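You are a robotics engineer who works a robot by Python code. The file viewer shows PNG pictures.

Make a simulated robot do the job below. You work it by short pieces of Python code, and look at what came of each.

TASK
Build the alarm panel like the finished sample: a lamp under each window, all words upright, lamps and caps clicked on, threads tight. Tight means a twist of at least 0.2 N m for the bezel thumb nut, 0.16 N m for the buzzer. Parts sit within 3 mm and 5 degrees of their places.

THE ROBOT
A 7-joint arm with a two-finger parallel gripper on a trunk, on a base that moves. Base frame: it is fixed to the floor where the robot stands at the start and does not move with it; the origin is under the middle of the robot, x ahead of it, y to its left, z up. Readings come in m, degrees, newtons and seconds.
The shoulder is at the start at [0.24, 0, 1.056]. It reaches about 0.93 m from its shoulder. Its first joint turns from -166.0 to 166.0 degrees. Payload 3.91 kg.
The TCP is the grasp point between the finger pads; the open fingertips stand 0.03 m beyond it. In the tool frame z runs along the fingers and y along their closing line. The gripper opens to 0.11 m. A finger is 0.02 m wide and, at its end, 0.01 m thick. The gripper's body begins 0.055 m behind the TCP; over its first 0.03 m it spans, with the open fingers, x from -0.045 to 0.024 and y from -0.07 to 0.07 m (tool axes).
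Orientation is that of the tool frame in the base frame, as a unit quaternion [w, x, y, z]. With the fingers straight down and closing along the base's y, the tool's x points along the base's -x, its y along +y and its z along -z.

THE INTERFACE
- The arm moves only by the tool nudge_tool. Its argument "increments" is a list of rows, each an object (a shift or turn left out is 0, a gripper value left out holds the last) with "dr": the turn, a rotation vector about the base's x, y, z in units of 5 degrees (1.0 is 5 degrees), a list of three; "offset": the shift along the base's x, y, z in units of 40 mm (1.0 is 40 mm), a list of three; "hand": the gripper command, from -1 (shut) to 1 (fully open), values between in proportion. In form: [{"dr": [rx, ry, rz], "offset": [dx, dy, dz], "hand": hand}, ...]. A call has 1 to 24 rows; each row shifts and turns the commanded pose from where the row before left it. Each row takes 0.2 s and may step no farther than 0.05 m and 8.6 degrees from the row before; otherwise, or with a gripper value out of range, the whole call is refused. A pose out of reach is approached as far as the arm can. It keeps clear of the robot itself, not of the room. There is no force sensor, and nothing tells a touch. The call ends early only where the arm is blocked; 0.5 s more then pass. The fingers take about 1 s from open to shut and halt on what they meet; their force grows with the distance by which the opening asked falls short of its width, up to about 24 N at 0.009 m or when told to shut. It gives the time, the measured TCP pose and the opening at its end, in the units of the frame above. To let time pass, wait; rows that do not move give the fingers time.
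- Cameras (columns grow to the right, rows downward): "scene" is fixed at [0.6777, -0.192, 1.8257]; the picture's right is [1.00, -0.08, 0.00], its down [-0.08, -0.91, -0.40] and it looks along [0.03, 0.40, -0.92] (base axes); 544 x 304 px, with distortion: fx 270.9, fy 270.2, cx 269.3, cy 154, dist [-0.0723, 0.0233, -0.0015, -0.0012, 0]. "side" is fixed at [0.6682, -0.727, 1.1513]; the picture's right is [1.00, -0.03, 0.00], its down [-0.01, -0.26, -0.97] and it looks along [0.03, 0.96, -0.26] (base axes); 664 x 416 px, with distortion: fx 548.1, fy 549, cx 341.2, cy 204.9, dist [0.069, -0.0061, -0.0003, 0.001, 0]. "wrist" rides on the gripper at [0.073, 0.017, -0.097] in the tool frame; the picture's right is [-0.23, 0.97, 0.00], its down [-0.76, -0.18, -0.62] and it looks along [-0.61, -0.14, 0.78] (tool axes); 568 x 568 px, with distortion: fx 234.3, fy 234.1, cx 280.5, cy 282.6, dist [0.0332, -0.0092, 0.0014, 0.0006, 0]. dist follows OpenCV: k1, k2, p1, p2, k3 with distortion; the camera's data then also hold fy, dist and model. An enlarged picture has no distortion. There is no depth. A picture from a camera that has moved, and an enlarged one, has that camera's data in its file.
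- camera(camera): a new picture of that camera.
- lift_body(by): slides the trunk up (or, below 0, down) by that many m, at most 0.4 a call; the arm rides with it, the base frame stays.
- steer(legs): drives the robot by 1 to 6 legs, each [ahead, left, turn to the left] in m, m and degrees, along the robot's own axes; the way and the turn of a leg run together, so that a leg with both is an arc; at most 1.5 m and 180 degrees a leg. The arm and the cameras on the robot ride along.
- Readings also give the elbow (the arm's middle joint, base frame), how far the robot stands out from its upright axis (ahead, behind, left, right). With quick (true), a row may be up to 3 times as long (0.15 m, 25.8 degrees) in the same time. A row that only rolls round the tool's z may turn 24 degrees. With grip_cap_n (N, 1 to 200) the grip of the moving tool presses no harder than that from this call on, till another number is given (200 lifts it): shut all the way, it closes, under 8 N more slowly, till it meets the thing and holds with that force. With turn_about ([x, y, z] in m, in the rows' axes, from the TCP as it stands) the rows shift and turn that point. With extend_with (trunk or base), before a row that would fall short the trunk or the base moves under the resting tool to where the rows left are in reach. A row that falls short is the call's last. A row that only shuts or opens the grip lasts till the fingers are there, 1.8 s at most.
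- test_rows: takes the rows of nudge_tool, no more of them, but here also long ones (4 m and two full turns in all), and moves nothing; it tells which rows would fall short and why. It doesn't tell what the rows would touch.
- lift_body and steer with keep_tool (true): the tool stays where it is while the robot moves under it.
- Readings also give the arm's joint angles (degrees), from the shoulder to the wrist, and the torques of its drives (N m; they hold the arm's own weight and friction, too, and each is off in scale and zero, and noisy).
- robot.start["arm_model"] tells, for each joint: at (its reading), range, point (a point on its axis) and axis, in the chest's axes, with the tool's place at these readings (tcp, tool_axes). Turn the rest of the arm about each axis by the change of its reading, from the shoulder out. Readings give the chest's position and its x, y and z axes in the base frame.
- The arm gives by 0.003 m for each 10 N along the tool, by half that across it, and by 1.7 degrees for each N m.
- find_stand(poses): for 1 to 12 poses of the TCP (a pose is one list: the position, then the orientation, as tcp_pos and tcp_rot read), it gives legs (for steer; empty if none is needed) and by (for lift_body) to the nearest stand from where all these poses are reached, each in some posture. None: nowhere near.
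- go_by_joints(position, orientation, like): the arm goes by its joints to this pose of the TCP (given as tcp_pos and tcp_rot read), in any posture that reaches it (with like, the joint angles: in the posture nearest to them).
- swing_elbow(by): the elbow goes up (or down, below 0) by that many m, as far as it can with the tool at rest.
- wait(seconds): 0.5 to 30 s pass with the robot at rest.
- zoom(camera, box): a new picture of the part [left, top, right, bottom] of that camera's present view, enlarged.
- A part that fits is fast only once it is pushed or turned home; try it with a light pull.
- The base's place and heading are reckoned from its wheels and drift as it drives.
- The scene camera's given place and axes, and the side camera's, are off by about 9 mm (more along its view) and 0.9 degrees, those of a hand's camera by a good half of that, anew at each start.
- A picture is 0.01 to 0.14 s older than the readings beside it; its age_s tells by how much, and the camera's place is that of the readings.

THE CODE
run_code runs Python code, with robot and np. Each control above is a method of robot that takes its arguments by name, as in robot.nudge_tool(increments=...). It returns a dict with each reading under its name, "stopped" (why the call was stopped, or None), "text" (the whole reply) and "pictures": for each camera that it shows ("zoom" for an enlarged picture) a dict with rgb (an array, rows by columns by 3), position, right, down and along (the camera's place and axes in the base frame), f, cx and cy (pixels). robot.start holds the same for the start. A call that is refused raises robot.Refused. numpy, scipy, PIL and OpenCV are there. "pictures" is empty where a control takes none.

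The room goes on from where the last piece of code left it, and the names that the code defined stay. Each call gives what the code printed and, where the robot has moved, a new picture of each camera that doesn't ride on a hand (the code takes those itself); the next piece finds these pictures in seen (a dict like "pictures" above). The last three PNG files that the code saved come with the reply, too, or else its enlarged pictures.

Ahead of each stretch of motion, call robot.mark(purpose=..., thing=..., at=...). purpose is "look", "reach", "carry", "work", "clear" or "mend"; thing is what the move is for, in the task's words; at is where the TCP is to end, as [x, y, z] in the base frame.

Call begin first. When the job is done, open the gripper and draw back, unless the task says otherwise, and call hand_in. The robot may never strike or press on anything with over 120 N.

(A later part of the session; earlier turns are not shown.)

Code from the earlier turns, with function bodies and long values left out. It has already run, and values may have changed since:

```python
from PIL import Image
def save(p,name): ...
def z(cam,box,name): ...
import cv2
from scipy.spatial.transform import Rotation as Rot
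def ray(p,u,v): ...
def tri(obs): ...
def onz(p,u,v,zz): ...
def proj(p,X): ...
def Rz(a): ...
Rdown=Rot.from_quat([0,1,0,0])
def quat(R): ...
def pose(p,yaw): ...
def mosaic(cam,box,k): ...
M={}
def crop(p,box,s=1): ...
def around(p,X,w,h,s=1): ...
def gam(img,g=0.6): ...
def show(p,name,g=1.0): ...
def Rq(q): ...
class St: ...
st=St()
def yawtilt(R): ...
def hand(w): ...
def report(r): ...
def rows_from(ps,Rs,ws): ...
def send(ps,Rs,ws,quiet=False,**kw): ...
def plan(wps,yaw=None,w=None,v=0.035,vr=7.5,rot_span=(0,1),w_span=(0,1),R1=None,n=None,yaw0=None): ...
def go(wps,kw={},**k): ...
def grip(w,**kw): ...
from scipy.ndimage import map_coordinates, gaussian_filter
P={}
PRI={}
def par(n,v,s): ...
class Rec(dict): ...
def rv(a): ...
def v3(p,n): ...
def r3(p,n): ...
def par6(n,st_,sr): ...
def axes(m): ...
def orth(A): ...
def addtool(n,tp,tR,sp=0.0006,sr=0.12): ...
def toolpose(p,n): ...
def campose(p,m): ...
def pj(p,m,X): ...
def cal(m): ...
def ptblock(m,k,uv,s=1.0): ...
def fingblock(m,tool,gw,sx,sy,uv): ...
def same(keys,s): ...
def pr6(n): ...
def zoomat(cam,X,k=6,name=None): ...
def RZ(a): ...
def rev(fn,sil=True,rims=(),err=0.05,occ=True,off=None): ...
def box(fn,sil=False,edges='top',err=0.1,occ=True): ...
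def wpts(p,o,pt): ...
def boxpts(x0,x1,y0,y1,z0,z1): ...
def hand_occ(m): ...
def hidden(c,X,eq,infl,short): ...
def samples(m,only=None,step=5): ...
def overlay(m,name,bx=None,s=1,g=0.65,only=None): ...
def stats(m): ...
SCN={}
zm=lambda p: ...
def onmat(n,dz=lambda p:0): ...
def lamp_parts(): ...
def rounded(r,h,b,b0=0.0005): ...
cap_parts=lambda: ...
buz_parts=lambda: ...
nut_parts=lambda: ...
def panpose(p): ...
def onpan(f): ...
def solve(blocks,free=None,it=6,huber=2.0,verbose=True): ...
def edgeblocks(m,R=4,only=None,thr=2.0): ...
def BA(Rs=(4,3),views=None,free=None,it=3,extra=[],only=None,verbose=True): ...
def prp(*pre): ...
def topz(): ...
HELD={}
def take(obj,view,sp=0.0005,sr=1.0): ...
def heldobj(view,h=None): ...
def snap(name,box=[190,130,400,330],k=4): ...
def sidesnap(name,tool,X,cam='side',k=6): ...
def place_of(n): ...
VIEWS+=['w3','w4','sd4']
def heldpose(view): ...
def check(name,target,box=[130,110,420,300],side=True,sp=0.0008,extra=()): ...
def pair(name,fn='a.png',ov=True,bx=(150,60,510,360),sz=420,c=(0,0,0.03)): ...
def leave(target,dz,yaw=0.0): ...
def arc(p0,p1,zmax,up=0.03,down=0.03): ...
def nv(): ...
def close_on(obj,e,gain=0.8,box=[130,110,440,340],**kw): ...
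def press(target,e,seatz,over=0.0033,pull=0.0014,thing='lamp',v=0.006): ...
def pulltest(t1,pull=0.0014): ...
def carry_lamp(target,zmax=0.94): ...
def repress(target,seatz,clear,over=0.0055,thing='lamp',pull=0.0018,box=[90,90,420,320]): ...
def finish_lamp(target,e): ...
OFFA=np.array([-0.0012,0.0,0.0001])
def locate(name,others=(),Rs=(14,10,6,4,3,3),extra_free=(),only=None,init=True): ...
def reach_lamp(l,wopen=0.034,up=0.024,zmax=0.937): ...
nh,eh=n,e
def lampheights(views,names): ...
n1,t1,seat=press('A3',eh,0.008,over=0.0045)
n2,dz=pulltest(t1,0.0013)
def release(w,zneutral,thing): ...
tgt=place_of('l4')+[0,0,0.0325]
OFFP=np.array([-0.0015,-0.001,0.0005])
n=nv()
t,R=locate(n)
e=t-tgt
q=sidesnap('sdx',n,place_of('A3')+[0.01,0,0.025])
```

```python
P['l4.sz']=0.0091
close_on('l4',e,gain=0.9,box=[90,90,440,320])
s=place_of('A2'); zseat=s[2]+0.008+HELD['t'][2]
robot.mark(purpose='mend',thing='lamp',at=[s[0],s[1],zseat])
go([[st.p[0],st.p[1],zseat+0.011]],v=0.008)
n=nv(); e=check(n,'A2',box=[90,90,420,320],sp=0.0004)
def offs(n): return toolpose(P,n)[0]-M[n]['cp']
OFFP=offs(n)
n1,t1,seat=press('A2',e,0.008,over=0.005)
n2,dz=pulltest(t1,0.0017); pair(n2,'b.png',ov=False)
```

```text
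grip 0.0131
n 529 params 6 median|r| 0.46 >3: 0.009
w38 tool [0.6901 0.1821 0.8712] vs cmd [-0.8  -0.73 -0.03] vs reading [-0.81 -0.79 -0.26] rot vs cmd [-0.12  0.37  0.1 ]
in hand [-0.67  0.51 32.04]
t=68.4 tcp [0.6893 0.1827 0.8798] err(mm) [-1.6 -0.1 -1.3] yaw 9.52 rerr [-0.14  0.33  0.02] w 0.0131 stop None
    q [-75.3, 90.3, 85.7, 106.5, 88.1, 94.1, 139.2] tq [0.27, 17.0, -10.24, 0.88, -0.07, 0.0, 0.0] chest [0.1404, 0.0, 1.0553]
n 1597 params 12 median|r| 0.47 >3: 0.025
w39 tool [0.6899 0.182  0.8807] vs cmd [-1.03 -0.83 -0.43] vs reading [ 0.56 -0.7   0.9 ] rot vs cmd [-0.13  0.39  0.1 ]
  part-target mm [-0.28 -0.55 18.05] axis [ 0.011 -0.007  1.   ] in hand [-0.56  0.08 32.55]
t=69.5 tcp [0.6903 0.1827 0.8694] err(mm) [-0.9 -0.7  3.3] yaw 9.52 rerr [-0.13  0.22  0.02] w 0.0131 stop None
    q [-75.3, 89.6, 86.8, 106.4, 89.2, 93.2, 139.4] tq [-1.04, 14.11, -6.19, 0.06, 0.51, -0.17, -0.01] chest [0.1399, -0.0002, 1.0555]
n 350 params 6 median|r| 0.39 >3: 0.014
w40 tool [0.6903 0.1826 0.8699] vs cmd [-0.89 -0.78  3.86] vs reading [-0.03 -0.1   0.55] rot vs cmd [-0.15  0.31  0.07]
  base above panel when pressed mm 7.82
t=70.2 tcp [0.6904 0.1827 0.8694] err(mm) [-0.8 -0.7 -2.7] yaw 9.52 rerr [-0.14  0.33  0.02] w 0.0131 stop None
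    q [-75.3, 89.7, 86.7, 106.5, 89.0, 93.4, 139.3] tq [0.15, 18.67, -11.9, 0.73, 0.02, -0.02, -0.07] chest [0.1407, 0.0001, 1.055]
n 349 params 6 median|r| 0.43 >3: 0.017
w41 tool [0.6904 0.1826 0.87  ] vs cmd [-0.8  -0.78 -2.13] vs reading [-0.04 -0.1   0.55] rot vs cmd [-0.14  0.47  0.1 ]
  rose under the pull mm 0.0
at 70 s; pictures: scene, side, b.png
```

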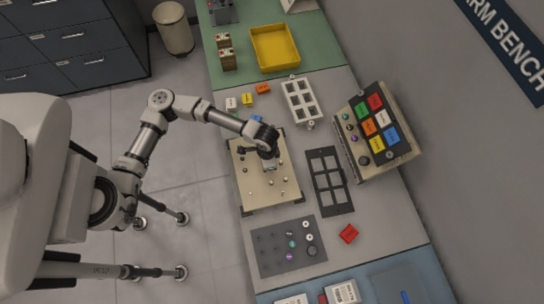

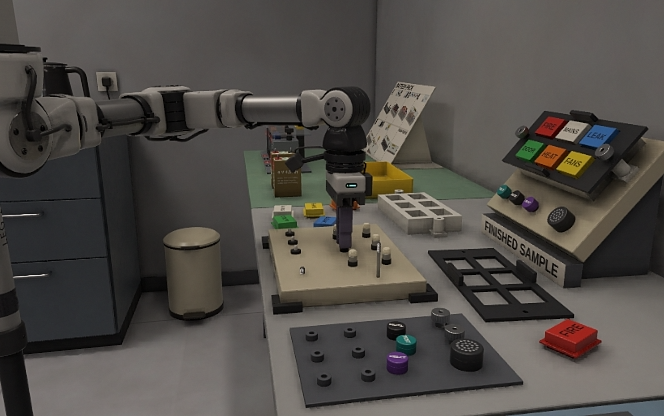

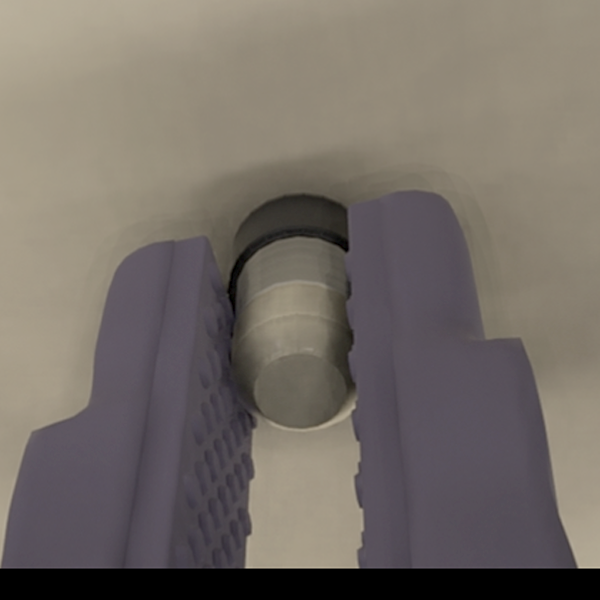

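```python
def rectify(m,c,half,up=0.0,s=12,halfv=None):
    """top view round point c; picture up is the base direction 'up' (deg)"""
    hv=halfv or half; W=int(2*half*1000*s); H=int(2*hv*1000*s); a=np.radians(up); U=np.array([np.cos(a),np.sin(a),0]); Rr=np.array([np.sin(a),-np.cos(a),0])
    jj,ii=np.meshgrid((np.arange(W)-(W-1)/2)/s/1000,(np.arange(H)-(H-1)/2)/s/1000)
    X=np.array(c)+jj[...,None]*Rr-ii[...,None]*U; uv=pj(P,m,X.reshape(-1,3)).reshape(H,W,2).astype(np.float32)
    return cv2.remap(m['rgb'],uv[...,0],uv[...,1],cv2.INTER_CUBIC)
def textangle(m,c,rad,up0,dark=False):
    img=rectify(m,c,rad*1.1,up0,16).astype(np.float32); g=img.min(2) if not dark else -img.max(2)
    H=g.shape[0]; y,x=np.mgrid[:H,:H]-(H-1)/2; mk=np.hypot(x,y)<rad*16000
    lo,hi=np.percentile(g[mk],[50,97]); w=np.clip((g-lo)/(hi-lo)-0.25,0,0.6)*mk
    best=[]
    A=np.arange(-20,20.01,0.25)
    for a in A:
        t=y*np.cos(np.radians(a))+x*np.sin(np.radians(a)); h,_=np.histogram(t,bins=np.arange(-H,H,1.0),weights=w); h=gaussian_filter(h,2.5); best.append((np.diff(h)**2).sum())
    return up0+A[int(np.argmax(gaussian_filter(np.array(best),2)))]
ims=[]; CAPUP={}
for nme,up0,vs in (('TEST',8,['scene0','side0']),('MUTE',80,['scene0','side0','w1','w2']),('RESET',85,['scene0','side0','w0','w7'])):
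    c=place_of(nme)+[0,0,P['cap.h']]; a=[textangle(M[v],c,0.0105,up0) for v in vs]; print(nme,place_of(nme),a); CAPUP[nme]=float(np.median(a))
    ims.append(np.concatenate([rectify(M[v],c,0.014,CAPUP[nme],10) for v in ('scene0','side0')],0))
img=np.concatenate(ims,1).copy()
for y in (112,168,392,448): img[y,:]=[255,255,0]
Image.fromarray(img).save('a.png'); print(CAPUP, np.degrees(P['pan.t']))
```

```text
TEST [ 0.7583 -0.1105  0.805 ] [np.float64(9.75), np.float64(9.5)]
MUTE [ 0.7505 -0.0737  0.805 ] [np.float64(75.5), np.float64(75.5), np.float64(75.5), np.float64(75.5)]
RESET [ 0.7425 -0.1511  0.805 ] [np.float64(80.0), np.float64(80.25), np.float64(80.25), np.float64(80.25)]
{'TEST': 9.625, 'MUTE': 75.5, 'RESET': 80.25} 9.670474870889896
at 70 s; pictures: a.png
```

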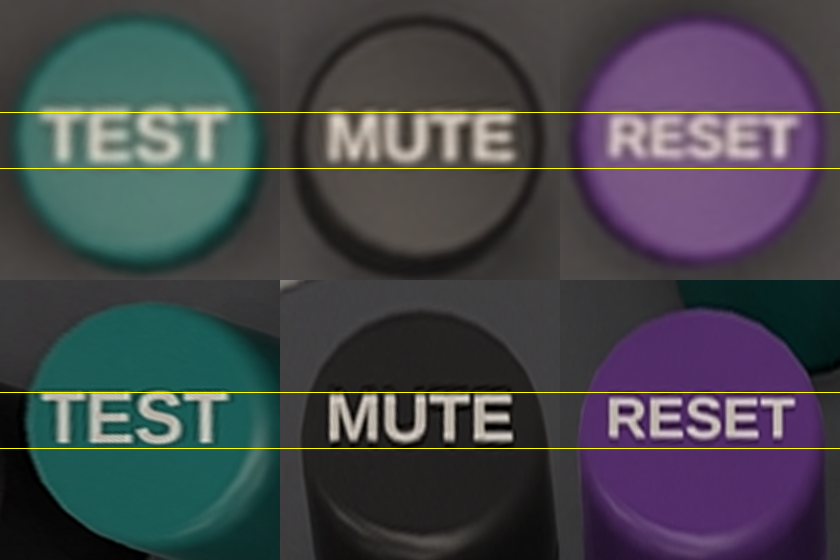

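```python
release(0.038,t1[2]-OFFP[2]-0.0007,'lamp'); leave('A2',0.008)
def level(yaw): return Rz(yaw)*Rdown
def fold_rot(n):
    st.R=Rot.from_matrix(toolpose(P,n)[1])
fold_rot('w39')
def reach(obj,dz,yaw,w,thing,up,zmax,down=0.025,box=[110,90,440,340],rot_span=(0.15,0.85),tgt=None):
    if tgt is None: tgt=place_of(obj)+[0,0,dz]
    robot.mark(purpose='reach',thing=thing,at=list(tgt))
    go(arc(st.p,tgt-OFFA,zmax,up=up,down=down),v=0.042,R1=level(yaw),yaw=yaw,rot_span=rot_span,w=w,w_span=(0.25,1))
    n=nv(); snap(n,box); t,R=locate(n); print('  off target mm',np.round((t-tgt)*1000,2)); return n,t-tgt
n,e=reach('MUTE',0.034,75.5,0.038,'MUTE cap',0.035,0.945)
overlay(M[n],'a.png')
q=sidesnap('sdx',n,place_of('A2')+[0.02,0,0.025]); lampheights(['sdx'],['l1','l2','l3','l4','l5','l6']); show(q,'b.png',0.6)
```

```text
t=75.4 tcp [ 0.7506 -0.0732  0.8395] err(mm) [-1.1  0.5  0.6] yaw 75.53 rerr [ 0.23 -0.11  0.03] w 0.038 stop None
    q [-41.6, 92.2, 93.8, 100.0, 88.6, 86.0, 46.2] tq [-0.04, 16.97, -9.48, 1.34, 0.05, -0.18, -0.08] chest [0.1398, 0.0008, 1.0574]
n 718 params 6 median|r| 0.81 >3: 0.050
w42 tool [ 0.7512 -0.0733  0.8393] vs cmd [-0.51  0.33  0.41] vs reading [ 0.62 -0.14 -0.22] rot vs cmd [ 0.14 -0.06 -0.01]
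  off target mm [0.69 0.33 0.31]
{'l1': 8.5, 'l2': 8.5, 'l3': 8.5, 'l4': 8.5, 'l5': 8.5, 'l6': 8.08}
at 75 s; pictures: scene, side, a.png, b.png
```

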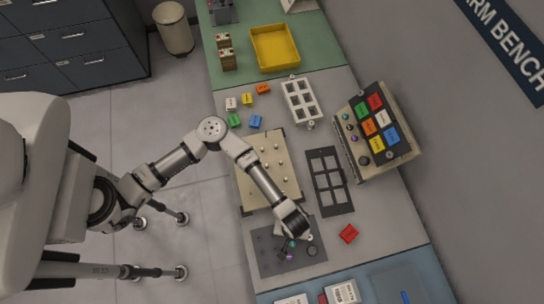

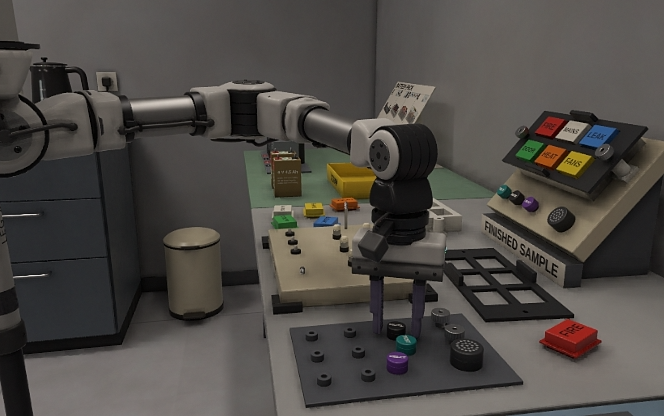

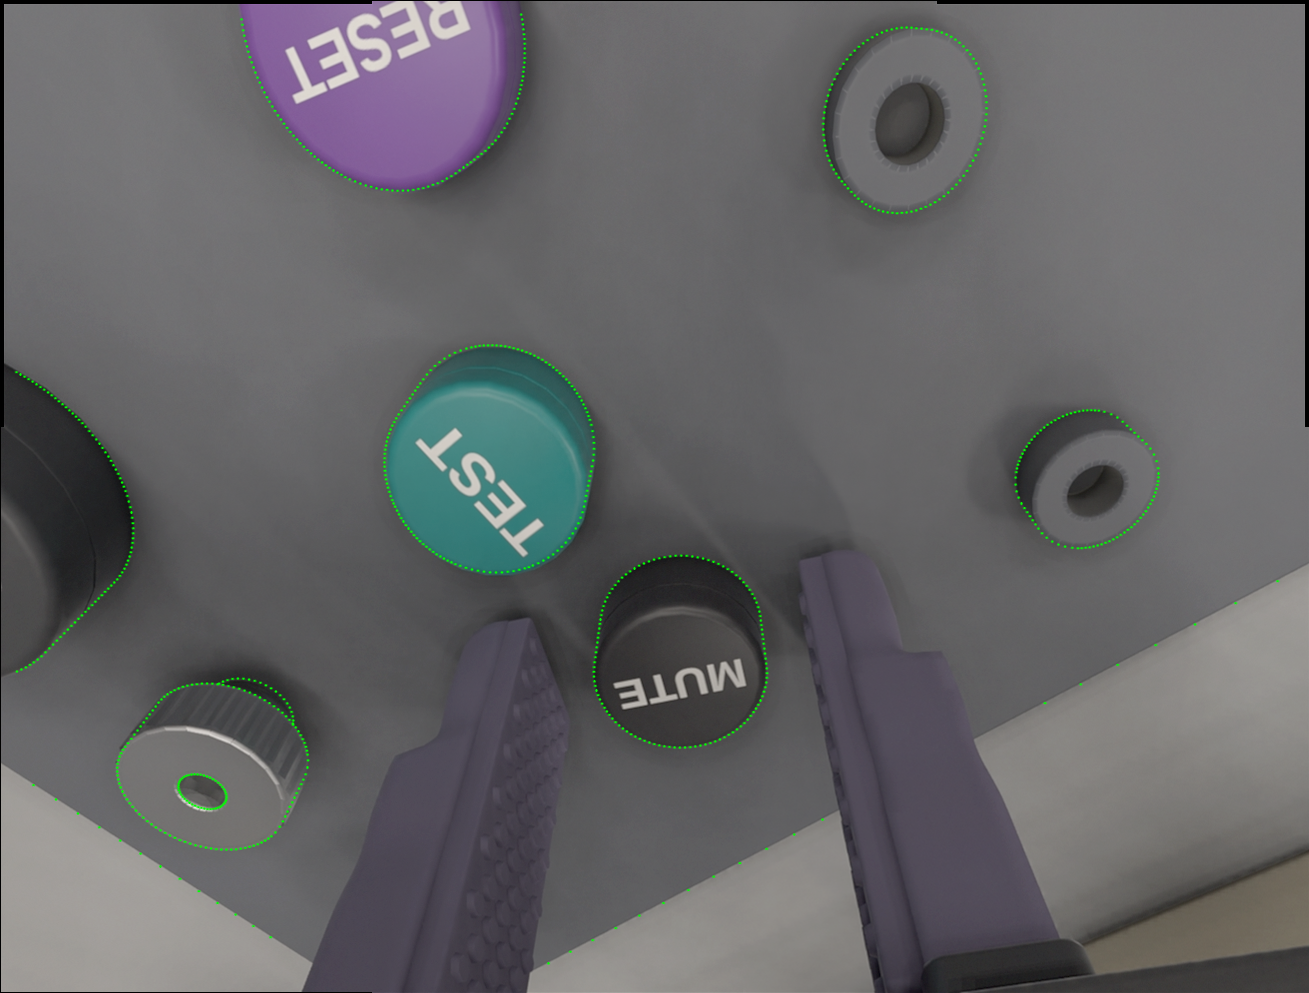

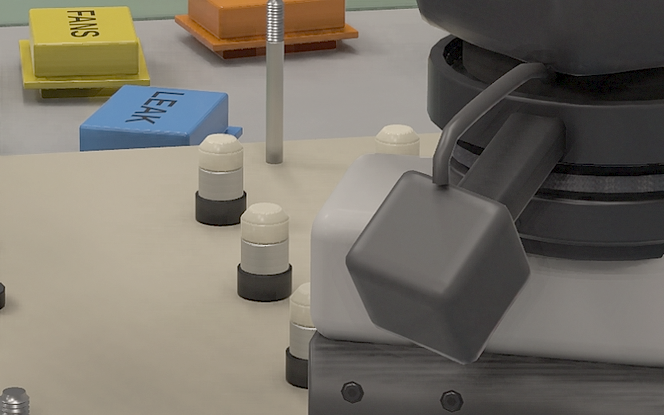

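```python
for l in range(1,7): par('l%d.sz'%l,0.00805,0.0002)
VIEWS+=['w42','w34','sdw34','w39']
for c in 'xyz': PRI['w42.'+c]=(PRI['w42.'+c][0],0.0007)
BA((3,3),only=lambda k:k!='l4'); pr6('he.'); prp('zt','cap.','bz.','nut','hold.','pan.','sw.','bs.','MUTE.','TEST.','RESET.','buz.')
e=toolpose(P,'w42')[0]-place_of('MUTE'); e[2]=0; print(e*1000)
close_on('MUTE',e,gain=0.8,box=[110,90,440,340])
PY=np.degrees(P['pan.t'])
def carry(target,hz,yaw,thing,seatz,zmax=0.94,up=0.03,down=0.016,box=[90,90,460,330],rot_span=(0.15,0.85)):
    s=place_of(target); R1=level(yaw); hov=s+[0,0,hz]-R1.apply(HELD['t'])
    robot.mark(purpose='carry',thing=thing,at=list(hov+[0,0,seatz-hz]))
    go(arc(st.p,hov-OFFA,zmax,up=up,down=down),v=0.042,R1=R1,yaw=yaw,rot_span=rot_span)
    n=nv(); e=check(n,target,box=box,sp=0.0004); return n,e
n,e=carry('sw2',0.018,PY,'MUTE cap',0.005); pair(n)
```

```text
n 11409 params 263 median|r| 0.40 >3: 0.030
he. [-0.26  0.9   5.45] [ 0.31 -0.09  0.1 ] sig [0.2 0.2 0.3] [0.04 0.05 0.08]
zt 800.37, hold.r 7.93, hold.h 7.99, cap.r 12.42, cap.h 15.20, bz.r 18.91, bz.h 22.17, nut.r 12.06, nut.h 20.16, nut.h1 9.16, nut.rs 6.73, nut.rh 3.37, MUTE.x 750.53, MUTE.y -73.66, TEST.x 758.28, TEST.y -110.15, RESET.x 742.49, RESET.y -151.03, buz.x 825.20, buz.y -138.52, nut1.x 813.14, nut1.y -45.06, nut2.x 821.20, nut2.y -92.36, pan.x 718.00, pan.y 187.35, pan.t 9.64, pan.h 29.46, pan.du 28.00, pan.dv 70.01, pan.st 125.03, pan.swu -111.97, pan.swv 104.95, pan.swp 50.04, pan.bsu -111.60, pan.bsv -90.03, sw.r 8.79, sw.h 5.05, sw.rs 2.69, sw.hs 13.17, bs.r 3.48, bs.h 10.05
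[0.6581 0.3307 0.    ]
grip 0.0242
n 632 params 6 median|r| 0.42 >3: 0.003
w43 tool [ 0.7501 -0.0732  0.8391] vs cmd [-1.1   0.73  0.22] vs reading [-0.69  0.1  -0.21] rot vs cmd [ 0.18 -0.06 -0.01]
in hand [ 0.46 -0.51 34.48]
t=80.5 tcp [0.5997 0.2235 0.8823] err(mm) [-0.4  0.8  0.1] yaw 9.76 rerr [0.   0.   0.11] w 0.0242 stop None
    q [-91.5, 87.8, 83.9, 119.5, 89.0, 96.3, 142.4] tq [0.17, 15.04, -9.33, 1.47, 0.0, -0.08, -0.12] chest [0.1398, 0.0002, 1.0561]
n 892 params 12 median|r| 0.81 >3: 0.025
w44 tool [0.5986 0.2236 0.8823] vs cmd [-1.47  0.86  0.12] vs reading [-1.1   0.07  0.02] rot vs cmd [-0.07 -0.13 -0.07]
  part-target mm [ 0.08  0.81 17.65] axis [ 0.007 -0.001  1.   ] in hand [ 0.18  0.05 34.85]
at 80 s; pictures: scene, side, a.png
```

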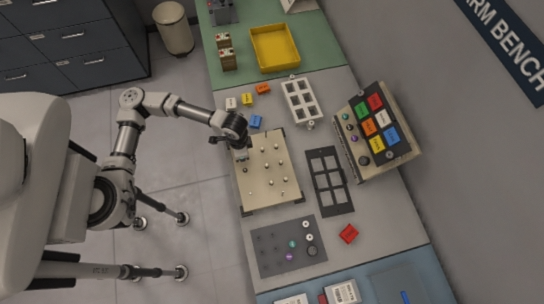

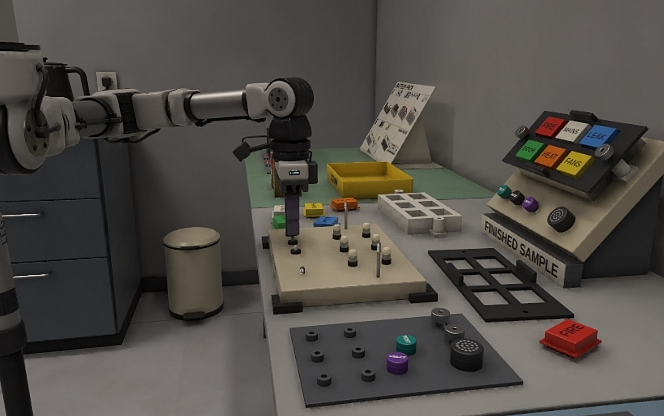

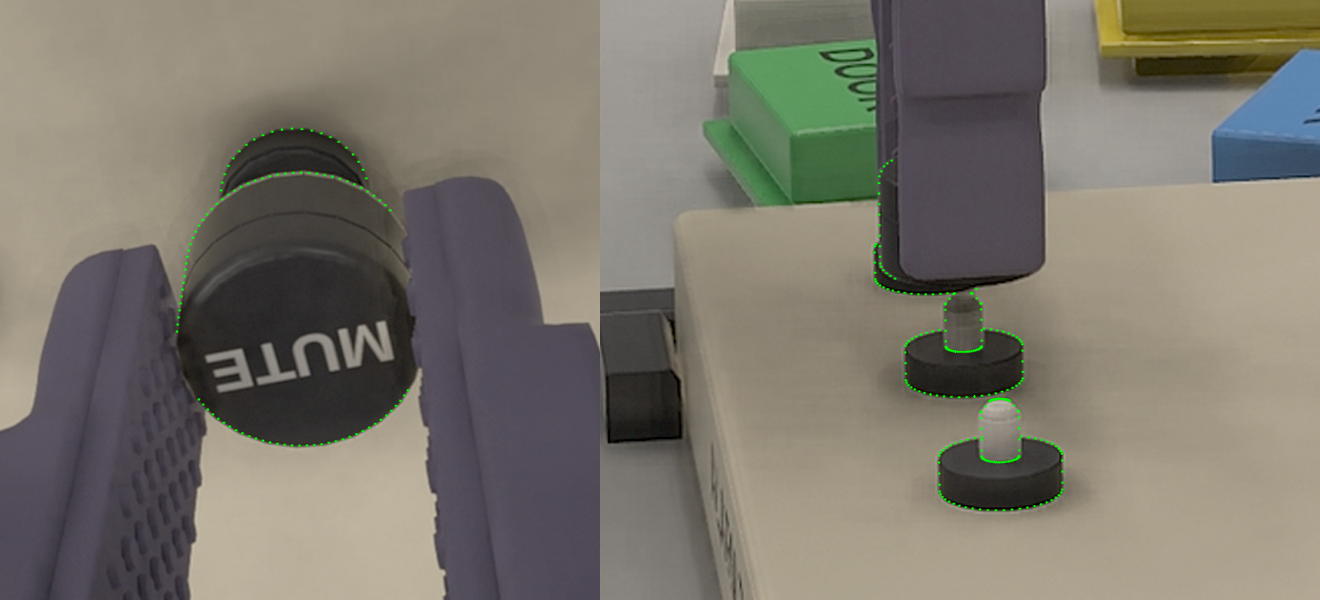

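```python
def capangle(n,obj=None):
    t,R=heldpose(n) if obj is None else SCN[obj]['pose'](P); return textangle(M[n],t+[0,0,P['cap.h']+0.0005],0.0105,PY)
print('word up at',capangle(n),'panel',PY)
OFFP=offs(n)
n1,t1,seat=press('sw2',e,0.005,over=0.0048,thing='MUTE cap')
h=t1[2]-HELD['t'][2]-place_of('sw2')[2]
if h<0.0068: n2,dz=pulltest(t1,0.0016); pair(n2,'b.png',ov=False)
else: pair(n1,'b.png',ov=False)
```

```text
word up at 9.644776726739373 panel 9.644776726739373
t=81.6 tcp [0.5977 0.2233 0.8698] err(mm) [-2.3  1.4  5. ] yaw 9.64 rerr [ 0.04 -0.46 -0.  ] w 0.0242 stop None
    q [-91.6, 86.9, 85.5, 119.9, 90.7, 95.2, 142.1] tq [1.43, 12.29, -4.85, 2.47, -0.49, -0.62, -0.17] chest [0.1394, 0.0003, 1.0563]
n 247 params 6 median|r| 0.90 >3: 0.012
w45 tool [0.5984 0.2228 0.8692] vs cmd [-1.63  0.91  4.41] vs reading [ 0.67 -0.49 -0.64] rot vs cmd [ 0.04 -0.48 -0.  ]
  base above panel when pressed mm 4.86
t=82.4 tcp [0.5978 0.2232 0.8698] err(mm) [-2.2  1.3 -0.8] yaw 9.76 rerr [ 0.13 -0.22  0.11] w 0.0242 stop None
    q [-91.6, 87.0, 85.4, 120.0, 90.5, 95.3, 142.1] tq [2.05, 15.34, -11.25, 2.68, -1.08, -0.6, -0.15] chest [0.14, 0.0006, 1.0558]
n 248 params 6 median|r| 0.91 >3: 0.012
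w46 tool [0.5985 0.2227 0.8692] vs cmd [-1.49  0.79 -1.45] vs reading [ 0.7  -0.5  -0.61] rot vs cmd [ 0.12 -0.25  0.09]
  rose under the pull mm 0.03
at 82 s; pictures: scene, side, b.png
```

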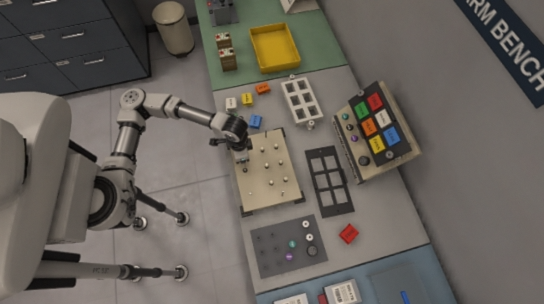

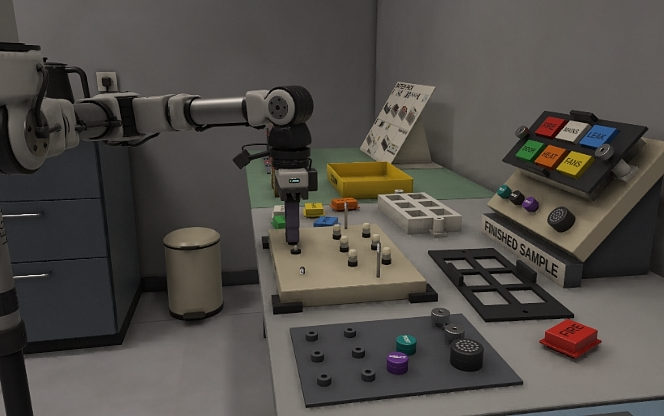

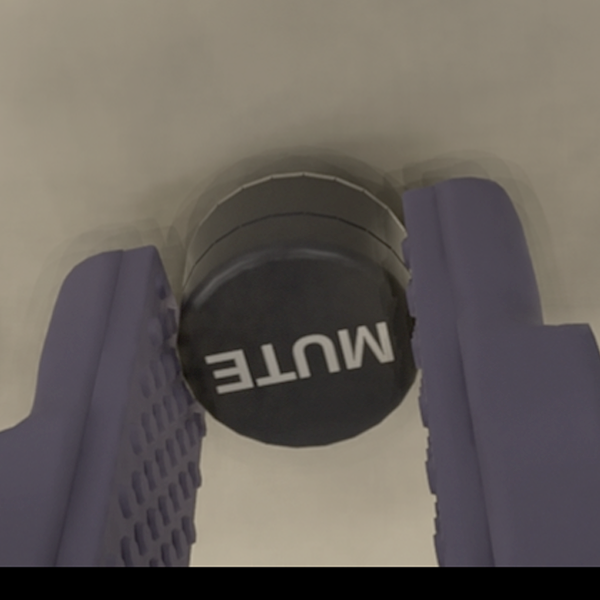

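```python
release(0.038,t1[2]-OFFP[2]-0.0007,'MUTE cap'); leave('sw2',0.005)
n,e=reach('RESET',0.034,80.25,0.038,'RESET cap',0.028,0.94); assert np.linalg.norm(e)<0.003
close_on('RESET',e,gain=0.8,box=[110,90,440,340])
n,e=carry('sw3',0.018,PY,'RESET cap',0.005); pair(n); print('word up at',capangle(n))
```

```text
t=87.5 tcp [ 0.7424 -0.1512  0.8388] err(mm) [-1.3 -0.2  0.3] yaw 79.86 rerr [ 0.24 -0.1  -0.39] w 0.038 stop None
    q [-31.7, 96.6, 97.8, 98.4, 84.8, 81.6, 34.3] tq [0.01, 18.13, -10.05, 0.87, 0.06, -0.18, -0.06] chest [0.1405, 0.0006, 1.0568]
n 500 params 6 median|r| 0.41 >3: 0.000
w47 tool [ 0.7414 -0.1508  0.8377] vs cmd [-2.28  0.22 -0.86] vs reading [-0.99  0.39 -1.14] rot vs cmd [ 0.37 -0.12 -0.35]
  off target mm [-1.08  0.22 -0.96]
grip 0.0242
n 425 params 6 median|r| 0.36 >3: 0.016
w48 tool [ 0.743  -0.1507  0.8381] vs cmd [-1.59  0.51 -0.42] vs reading [ 0.26  0.9  -0.11] rot vs cmd [ 0.27 -0.09 -0.34]
in hand [ 0.57  0.43 33.48]
t=92.8 tcp [0.6057 0.1731 0.8825] err(mm) [-2.9 -0.3  1.3] yaw 9.52 rerr [ 0.04 -0.46 -0.13] w 0.0242 stop None
    q [-87.0, 91.9, 86.3, 123.0, 86.7, 91.8, 134.4] tq [0.98, 14.11, -8.97, -0.05, 0.04, -0.16, -0.04] chest [0.1404, 0.0006, 1.0568]
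n 1124 params 12 median|r| 0.53 >3: 0.013
w49 tool [0.6068 0.1737 0.8819] vs cmd [-1.77  0.31  0.73] vs reading [ 1.11  0.61 -0.56] rot vs cmd [ 0.21 -0.38 -0.13]
  part-target mm [-0.37  0.48 18.95] axis [-0.007 -0.01   1.   ] in hand [ 0.59  0.15 33.16]
word up at 9.644776726739373
at 93 s; pictures: scene, side, a.png
```

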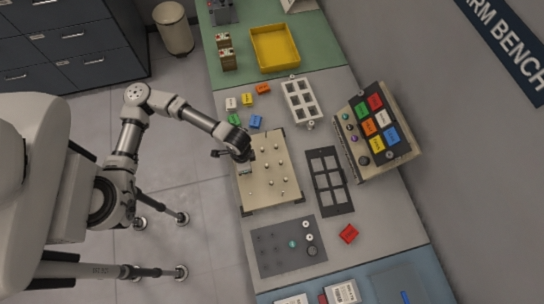

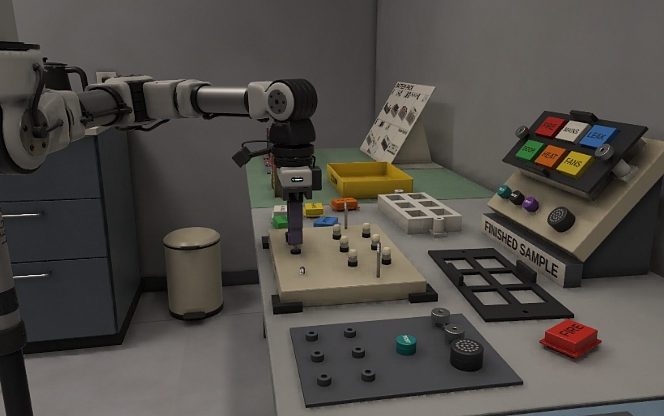

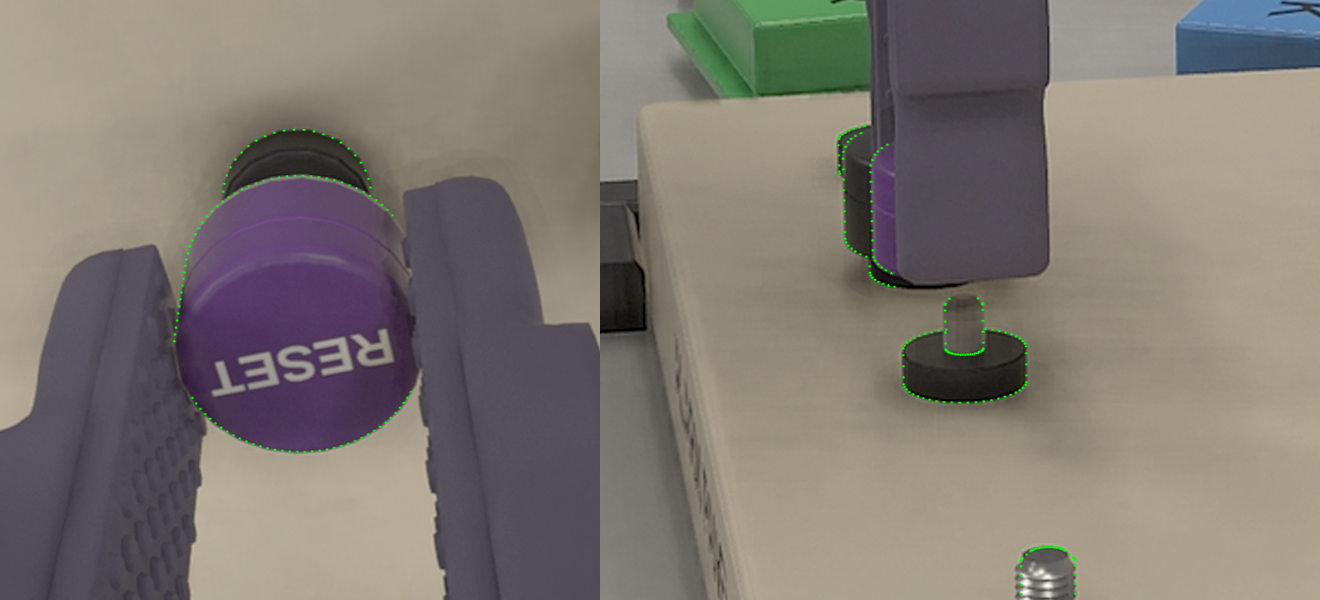

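```python
def finish_cap(target,n,e,thing):
    global OFFP
    OFFP=offs(n)
    n1,t1,seat=press(target,e,0.005,over=0.0048,thing=thing)
    h=t1[2]-HELD['t'][2]-place_of(target)[2]
    if h>0.0062: pair(n1,'b.png',ov=False); print('NOT SEATED'); return False,t1
    n2,dz=pulltest(t1,0.0016); pair(n2,'b.png',ov=False)
    if dz>0.0004: print('FREED'); return False,t1
    return True,t1
ok,t1=finish_cap('sw3',n,e,'RESET cap')
if ok:
    release(0.038,t1[2]-OFFP[2]-0.0007,'RESET cap'); leave('sw3',0.005); fold_rot(n)
    OFFA=np.array([-0.0016,0.0002,0.0001])
    n,e=reach('TEST',0.034,9.6,0.038,'TEST cap',0.028,0.94); assert np.linalg.norm(e)<0.003
    close_on('TEST',e,gain=0.8,box=[110,90,440,340])
    n,e=carry('sw1',0.018,PY,'TEST cap',0.005,down=0.022); pair(n); print('word up at',capangle(n))
```

```text
t=94.0 tcp [0.6068 0.1738 0.8689] err(mm) [-2.1  0.9  6.4] yaw 9.52 rerr [ 0.05 -0.57 -0.13] w 0.0242 stop None
    q [-86.9, 91.0, 88.1, 123.1, 88.6, 90.7, 134.3] tq [0.15, 11.44, -4.19, 1.15, 0.22, -0.55, -0.1] chest [0.1388, -0.0001, 1.0573]
n 182 params 6 median|r| 0.73 >3: 0.022
w50 tool [0.6068 0.1733 0.8682] vs cmd [-2.15  0.4   5.76] vs reading [-0.   -0.49 -0.68] rot vs cmd [ 0.2  -0.53 -0.13]
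  base above panel when pressed mm 4.91
t=94.8 tcp [0.6069 0.1739 0.8689] err(mm) [-2.   1.  -0.2] yaw 9.40 rerr [ 0.03 -0.34 -0.24] w 0.0242 stop None
    q [-86.9, 91.1, 88.0, 123.1, 88.3, 90.9, 134.3] tq [0.92, 15.19, -10.47, 0.52, 0.11, -0.58, -0.06] chest [0.1391, 0.0007, 1.0574]
n 186 params 6 median|r| 0.79 >3: 0.027
w51 tool [0.6069 0.1734 0.8681] vs cmd [-2.    0.46 -0.94] vs reading [ 0.05 -0.52 -0.75] rot vs cmd [ 0.18 -0.31 -0.17]
  rose under the pull mm -0.07
t=99.1 tcp [ 0.7595 -0.1089  0.8386] err(mm) [-0.4  1.4  0.1] yaw 9.40 rerr [-0.1  -0.12 -0.2 ] w 0.0382 stop None
    q [-36.3, 92.3, 93.7, 96.8, 88.2, 85.9, 110.2] tq [-0.49, 17.91, -9.85, 1.04, 0.02, -0.16, -0.06] chest [0.1388, 0.0001, 1.0557]
n 508 params 6 median|r| 0.58 >3: 0.004
w52 tool [ 0.7598 -0.1106  0.8388] vs cmd [-0.05 -0.24  0.25] vs reading [ 0.33 -1.69  0.16] rot vs cmd [-0.22 -0.14 -0.18]
  off target mm [ 1.55 -0.44  0.15]
grip 0.024
n 384 params 6 median|r| 0.48 >3: 0.005
w53 tool [ 0.7579 -0.1101  0.839 ] vs cmd [-0.78 -0.13  0.45] vs reading [-0.44 -0.63 -0.64] rot vs cmd [-0.25 -0.15 -0.16]
in hand [-0.35  0.07 34.35]
t=103.9 tcp [0.5907 0.2727 0.8833] err(mm) [-0.6  1.   1.2] yaw 9.52 rerr [-0.02  0.23 -0.13] w 0.024 stop None
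    q [-95.4, 90.6, 85.5, 115.1, 87.4, 93.9, 150.7] tq [-0.09, 15.46, -9.19, 1.39, 0.09, -0.19, -0.11] chest [0.1388, 0.0001, 1.0562]
n 744 params 12 median|r| 0.93 >3: 0.077
w54 tool [0.5906 0.2723 0.8833] vs cmd [-0.68  0.62  1.24] vs reading [-0.08 -0.38  0.01] rot vs cmd [ 0.21  0.22 -0.13]
  part-target mm [ 0.83  0.56 19.37] axis [-0.025 -0.003  1.   ] in hand [-0.39  0.11 34.12]
word up at 9.394776726739373
at 104 s; pictures: scene, side, b.png, a.png
```

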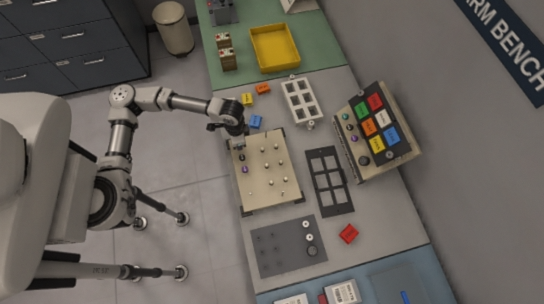

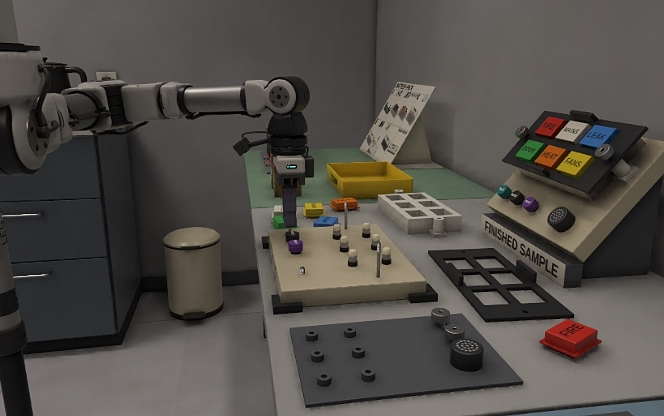

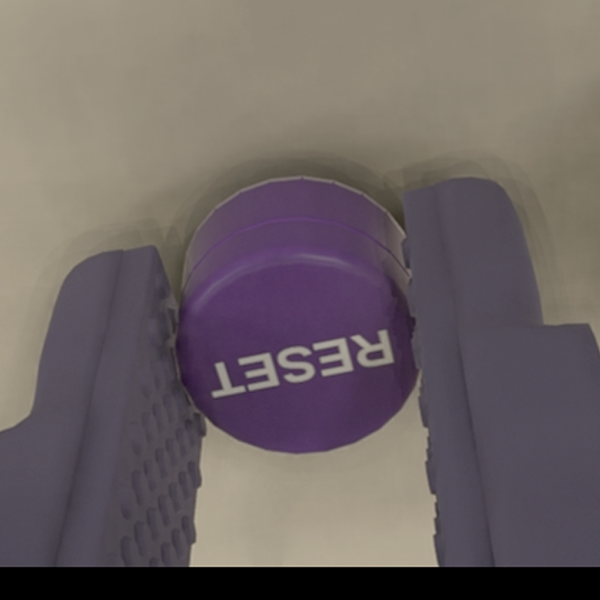

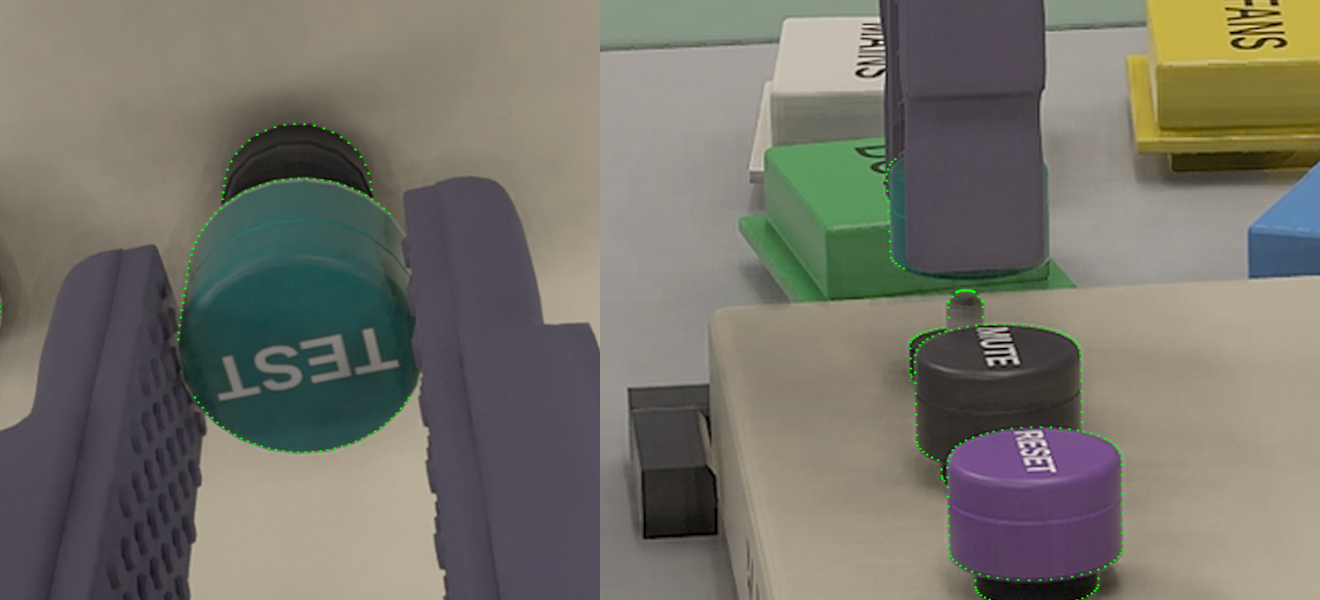

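```python
ok,t1=finish_cap('sw1',n,e,'TEST cap'); print(ok); nhov=n
# how high the buzzer sits on the sample, for reference
q=zoomat('side',[1.03,0.19,0.90],6); show(q,'a.png',0.6)
```

```text
t=105.3 tcp [0.591  0.2721 0.8682] err(mm) [0.5 1.  5.3] yaw 9.64 rerr [ 0.25 -0.21 -0.  ] w 0.024 stop None
    q [-95.6, 89.6, 87.1, 115.6, 89.2, 92.7, 150.4] tq [1.06, 12.52, -4.57, 1.36, -0.52, -0.28, -0.06] chest [0.1399, 0.0002, 1.0566]
n 132 params 6 median|r| 1.37 >3: 0.227
w55 tool [0.5895 0.2716 0.8693] vs cmd [-0.92  0.48  6.35] vs reading [-1.45 -0.48  1.05] rot vs cmd [ 0.66 -0.1  -0.16]
  base above panel when pressed mm 5.08
t=106.2 tcp [0.591  0.2721 0.8682] err(mm) [ 0.5  1.  -1.4] yaw 9.52 rerr [ 0.13 -0.22 -0.13] w 0.024 stop None
    q [-95.7, 89.7, 87.0, 115.7, 89.0, 92.8, 150.5] tq [1.29, 16.04, -10.12, 1.98, -0.54, 0.07, -0.12] chest [0.1408, -0.0003, 1.0562]
n 129 params 6 median|r| 1.20 >3: 0.202
w56 tool [0.5895 0.2717 0.8693] vs cmd [-0.92  0.59 -0.27] vs reading [-1.45 -0.37  1.14] rot vs cmd [ 0.57 -0.12 -0.23]
  rose under the pull mm 0.09
True
at 106 s; pictures: scene, side, b.png, a.png
```

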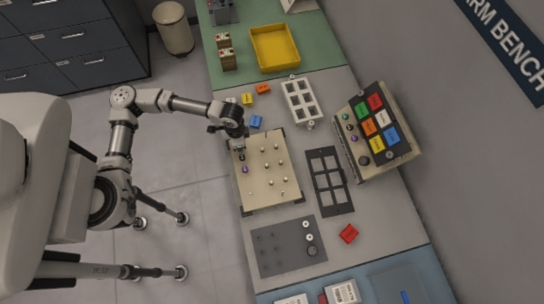

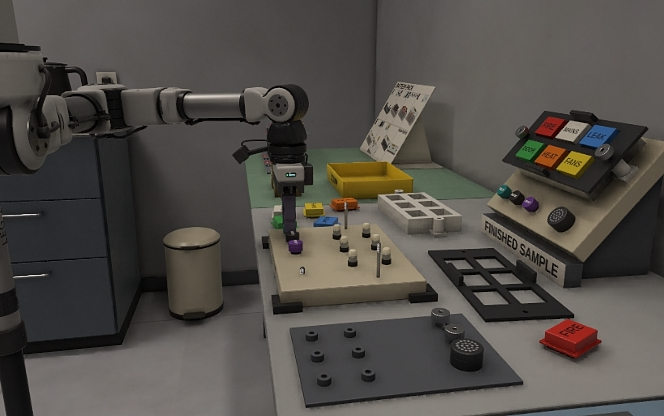

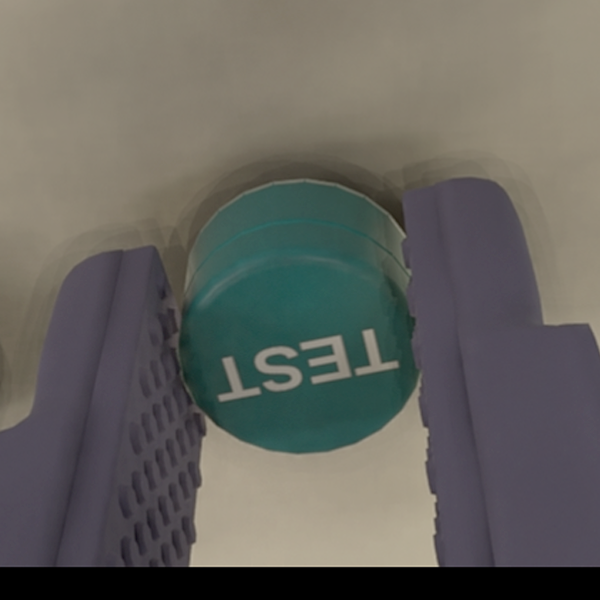

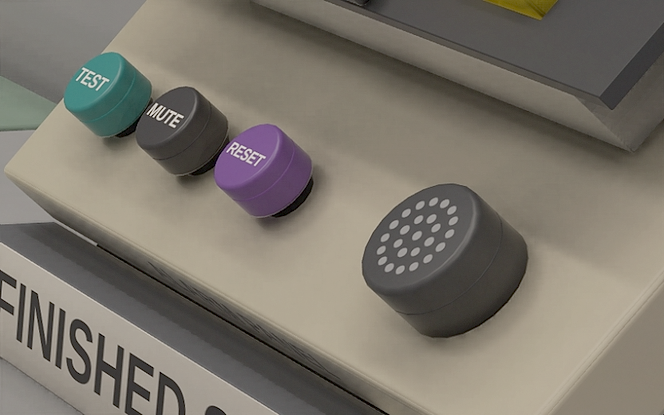

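```python
n2,dz=pulltest(t1,0.0025)
if dz<0.0004:
    release(0.038,t1[2]-OFFP[2]-0.0005,'TEST cap'); leave('sw1',0.005); fold_rot(nhov)
    OFFA=np.array([-0.001,0.0002,0.0003])
    n,e=reach('buz',0.036,138,0.052,'buzzer',0.03,0.95,down=0.03,rot_span=(0.08,0.88)); overlay(M[n],'a.png')
```

```text
t=107.0 tcp [0.5911 0.2721 0.8682] err(mm) [ 0.6  1.  -2.3] yaw 9.52 rerr [-0.01  0.11 -0.13] w 0.024 stop None
    q [-95.6, 89.8, 87.0, 115.6, 88.9, 92.8, 150.4] tq [1.37, 16.83, -11.36, 1.68, -0.7, -0.01, -0.1] chest [0.1408, -0.0002, 1.0563]
n 134 params 6 median|r| 1.65 >3: 0.343
w57 tool [0.5899 0.2716 0.8689] vs cmd [-0.59  0.49 -1.65] vs reading [-1.22 -0.46  0.67] rot vs cmd [ 0.39  0.21 -0.2 ]
  rose under the pull mm -0.38
t=114.5 tcp [ 0.8246 -0.1388  0.8409] err(mm) [-1.6 -0.1  0.6] yaw 137.91 rerr [ 0.58 -0.1  -0.09] w 0.0522 stop None
    q [-24.9, 98.2, 101.7, 78.9, 80.0, 80.6, -10.2] tq [0.49, 20.49, -8.84, -0.48, 0.12, -0.15, -0.09] chest [0.1406, -0.0004, 1.0564]
n 347 params 6 median|r| 0.54 >3: 0.009
w58 tool [ 0.8236 -0.1389  0.8402] vs cmd [-2.59 -0.21 -0.12] vs reading [-0.99 -0.14 -0.71] rot vs cmd [ 0.51 -0.26 -0.08]
  off target mm [-1.59 -0.41 -0.42]
at 115 s; pictures: scene, side, a.png
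```

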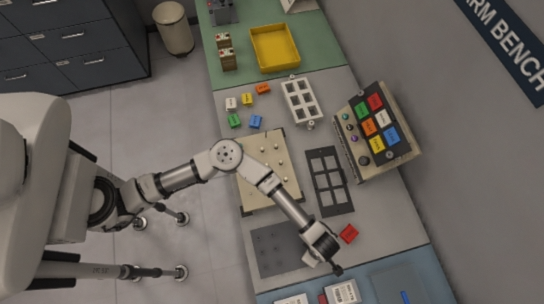

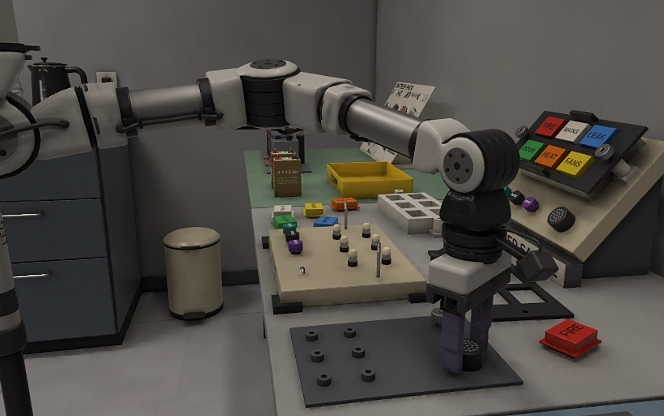

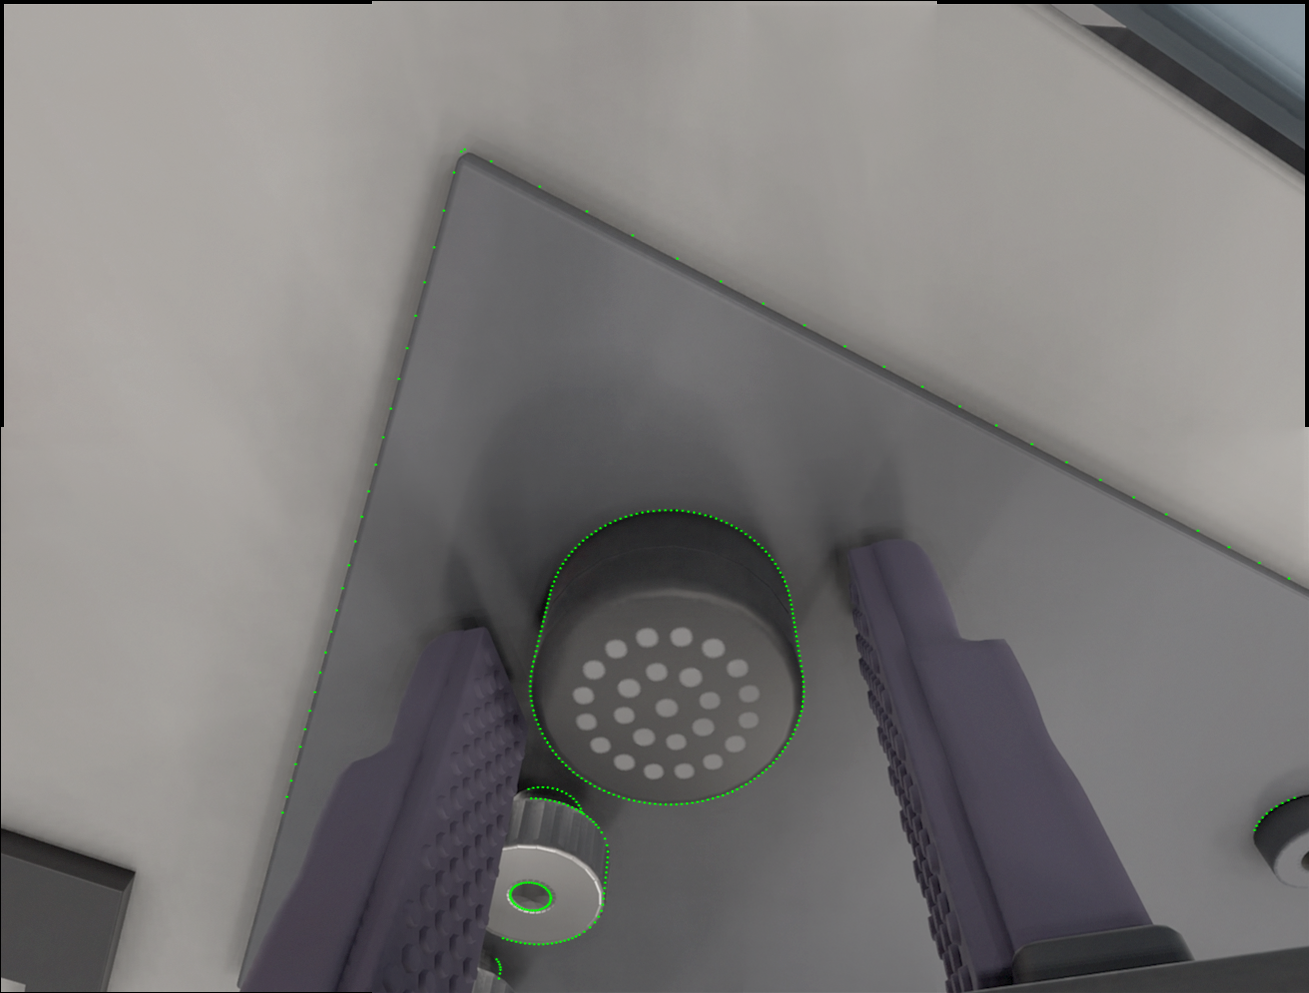

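```python
def fold_both(n,g=1.0):
    Rv=Rot.from_matrix(toolpose(P,n)[1]); d=0.5*((Rv*st.R.inv()).as_rotvec()+(M[n]['tR']*st.R.inv()).as_rotvec()); st.R=Rot.from_rotvec(g*d)*st.R
def close_on(obj,e,gain=0.8,box=[110,90,440,340],R1=None,only=None,**kw):
    d=-gain*np.array([e[0],e[1],0]) if np.hypot(e[0],e[1])>0.0005 else np.zeros(3)
    R1=st.R if R1 is None else R1
    send([st.p+d,st.p+d],[R1,R1],[0.0,0.0],quiet=True,**kw); r=grip(0.0,quiet=True); print('grip',r['grip_width'])
    n=nv(); snap(n,box); locate(n,only=lambda k:k!=obj); take(obj,n)
    HELD['t'][1]=0.0001; PRI[HELD['key']+'.z']=(0,0.0002); return n
fold_both(n,0.8)
n=close_on('buz',e,gain=0.8,R1=level(138),grip_cap_n=12)
OFFA=np.array([-0.0014,0.0002,0.0003])
n,e=carry('bs',0.0155,294,'buzzer',0.0,zmax=0.93,up=0.035,rot_span=(0.1,0.92),box=[60,90,500,350]); overlay(M[n],'a.png'); pair(n,'b.png')
```

```text
grip 0.0372
n 129 params 6 median|r| 0.33 >3: 0.008
w59 tool [ 0.825  -0.1388  0.84  ] vs cmd [-2.5  -0.43 -0.3 ] vs reading [-0.34  0.67 -0.99] rot vs cmd [ 0.14 -0.14 -0.09]
in hand [-0.03 -0.26 35.4 ]
t=123.5 tcp [0.6222 0.0798 0.8804] err(mm) [-2.2  0.1 -0. ] yaw -66.17 rerr [-0.1   0.06 -0.17] w 0.0372 stop None
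    q [-74.5, 108.5, 94.7, 125.5, 77.3, 75.6, -162.5] tq [0.77, 14.12, -8.17, -0.18, 0.09, -0.21, -0.09] chest [0.1386, 0.0004, 1.0561]
n 870 params 12 median|r| 0.45 >3: 0.011
w60 tool [0.6227 0.0791 0.8809] vs cmd [-1.65 -0.58  0.49] vs reading [ 0.5  -0.7   0.52] rot vs cmd [-0.04 -0.06 -0.12]
  part-target mm [-0.26 -1.   15.45] axis [-0.001 -0.001  1.   ] in hand [-0.19 -0.02 35.64]
at 124 s; pictures: scene, side, a.png, b.png
```

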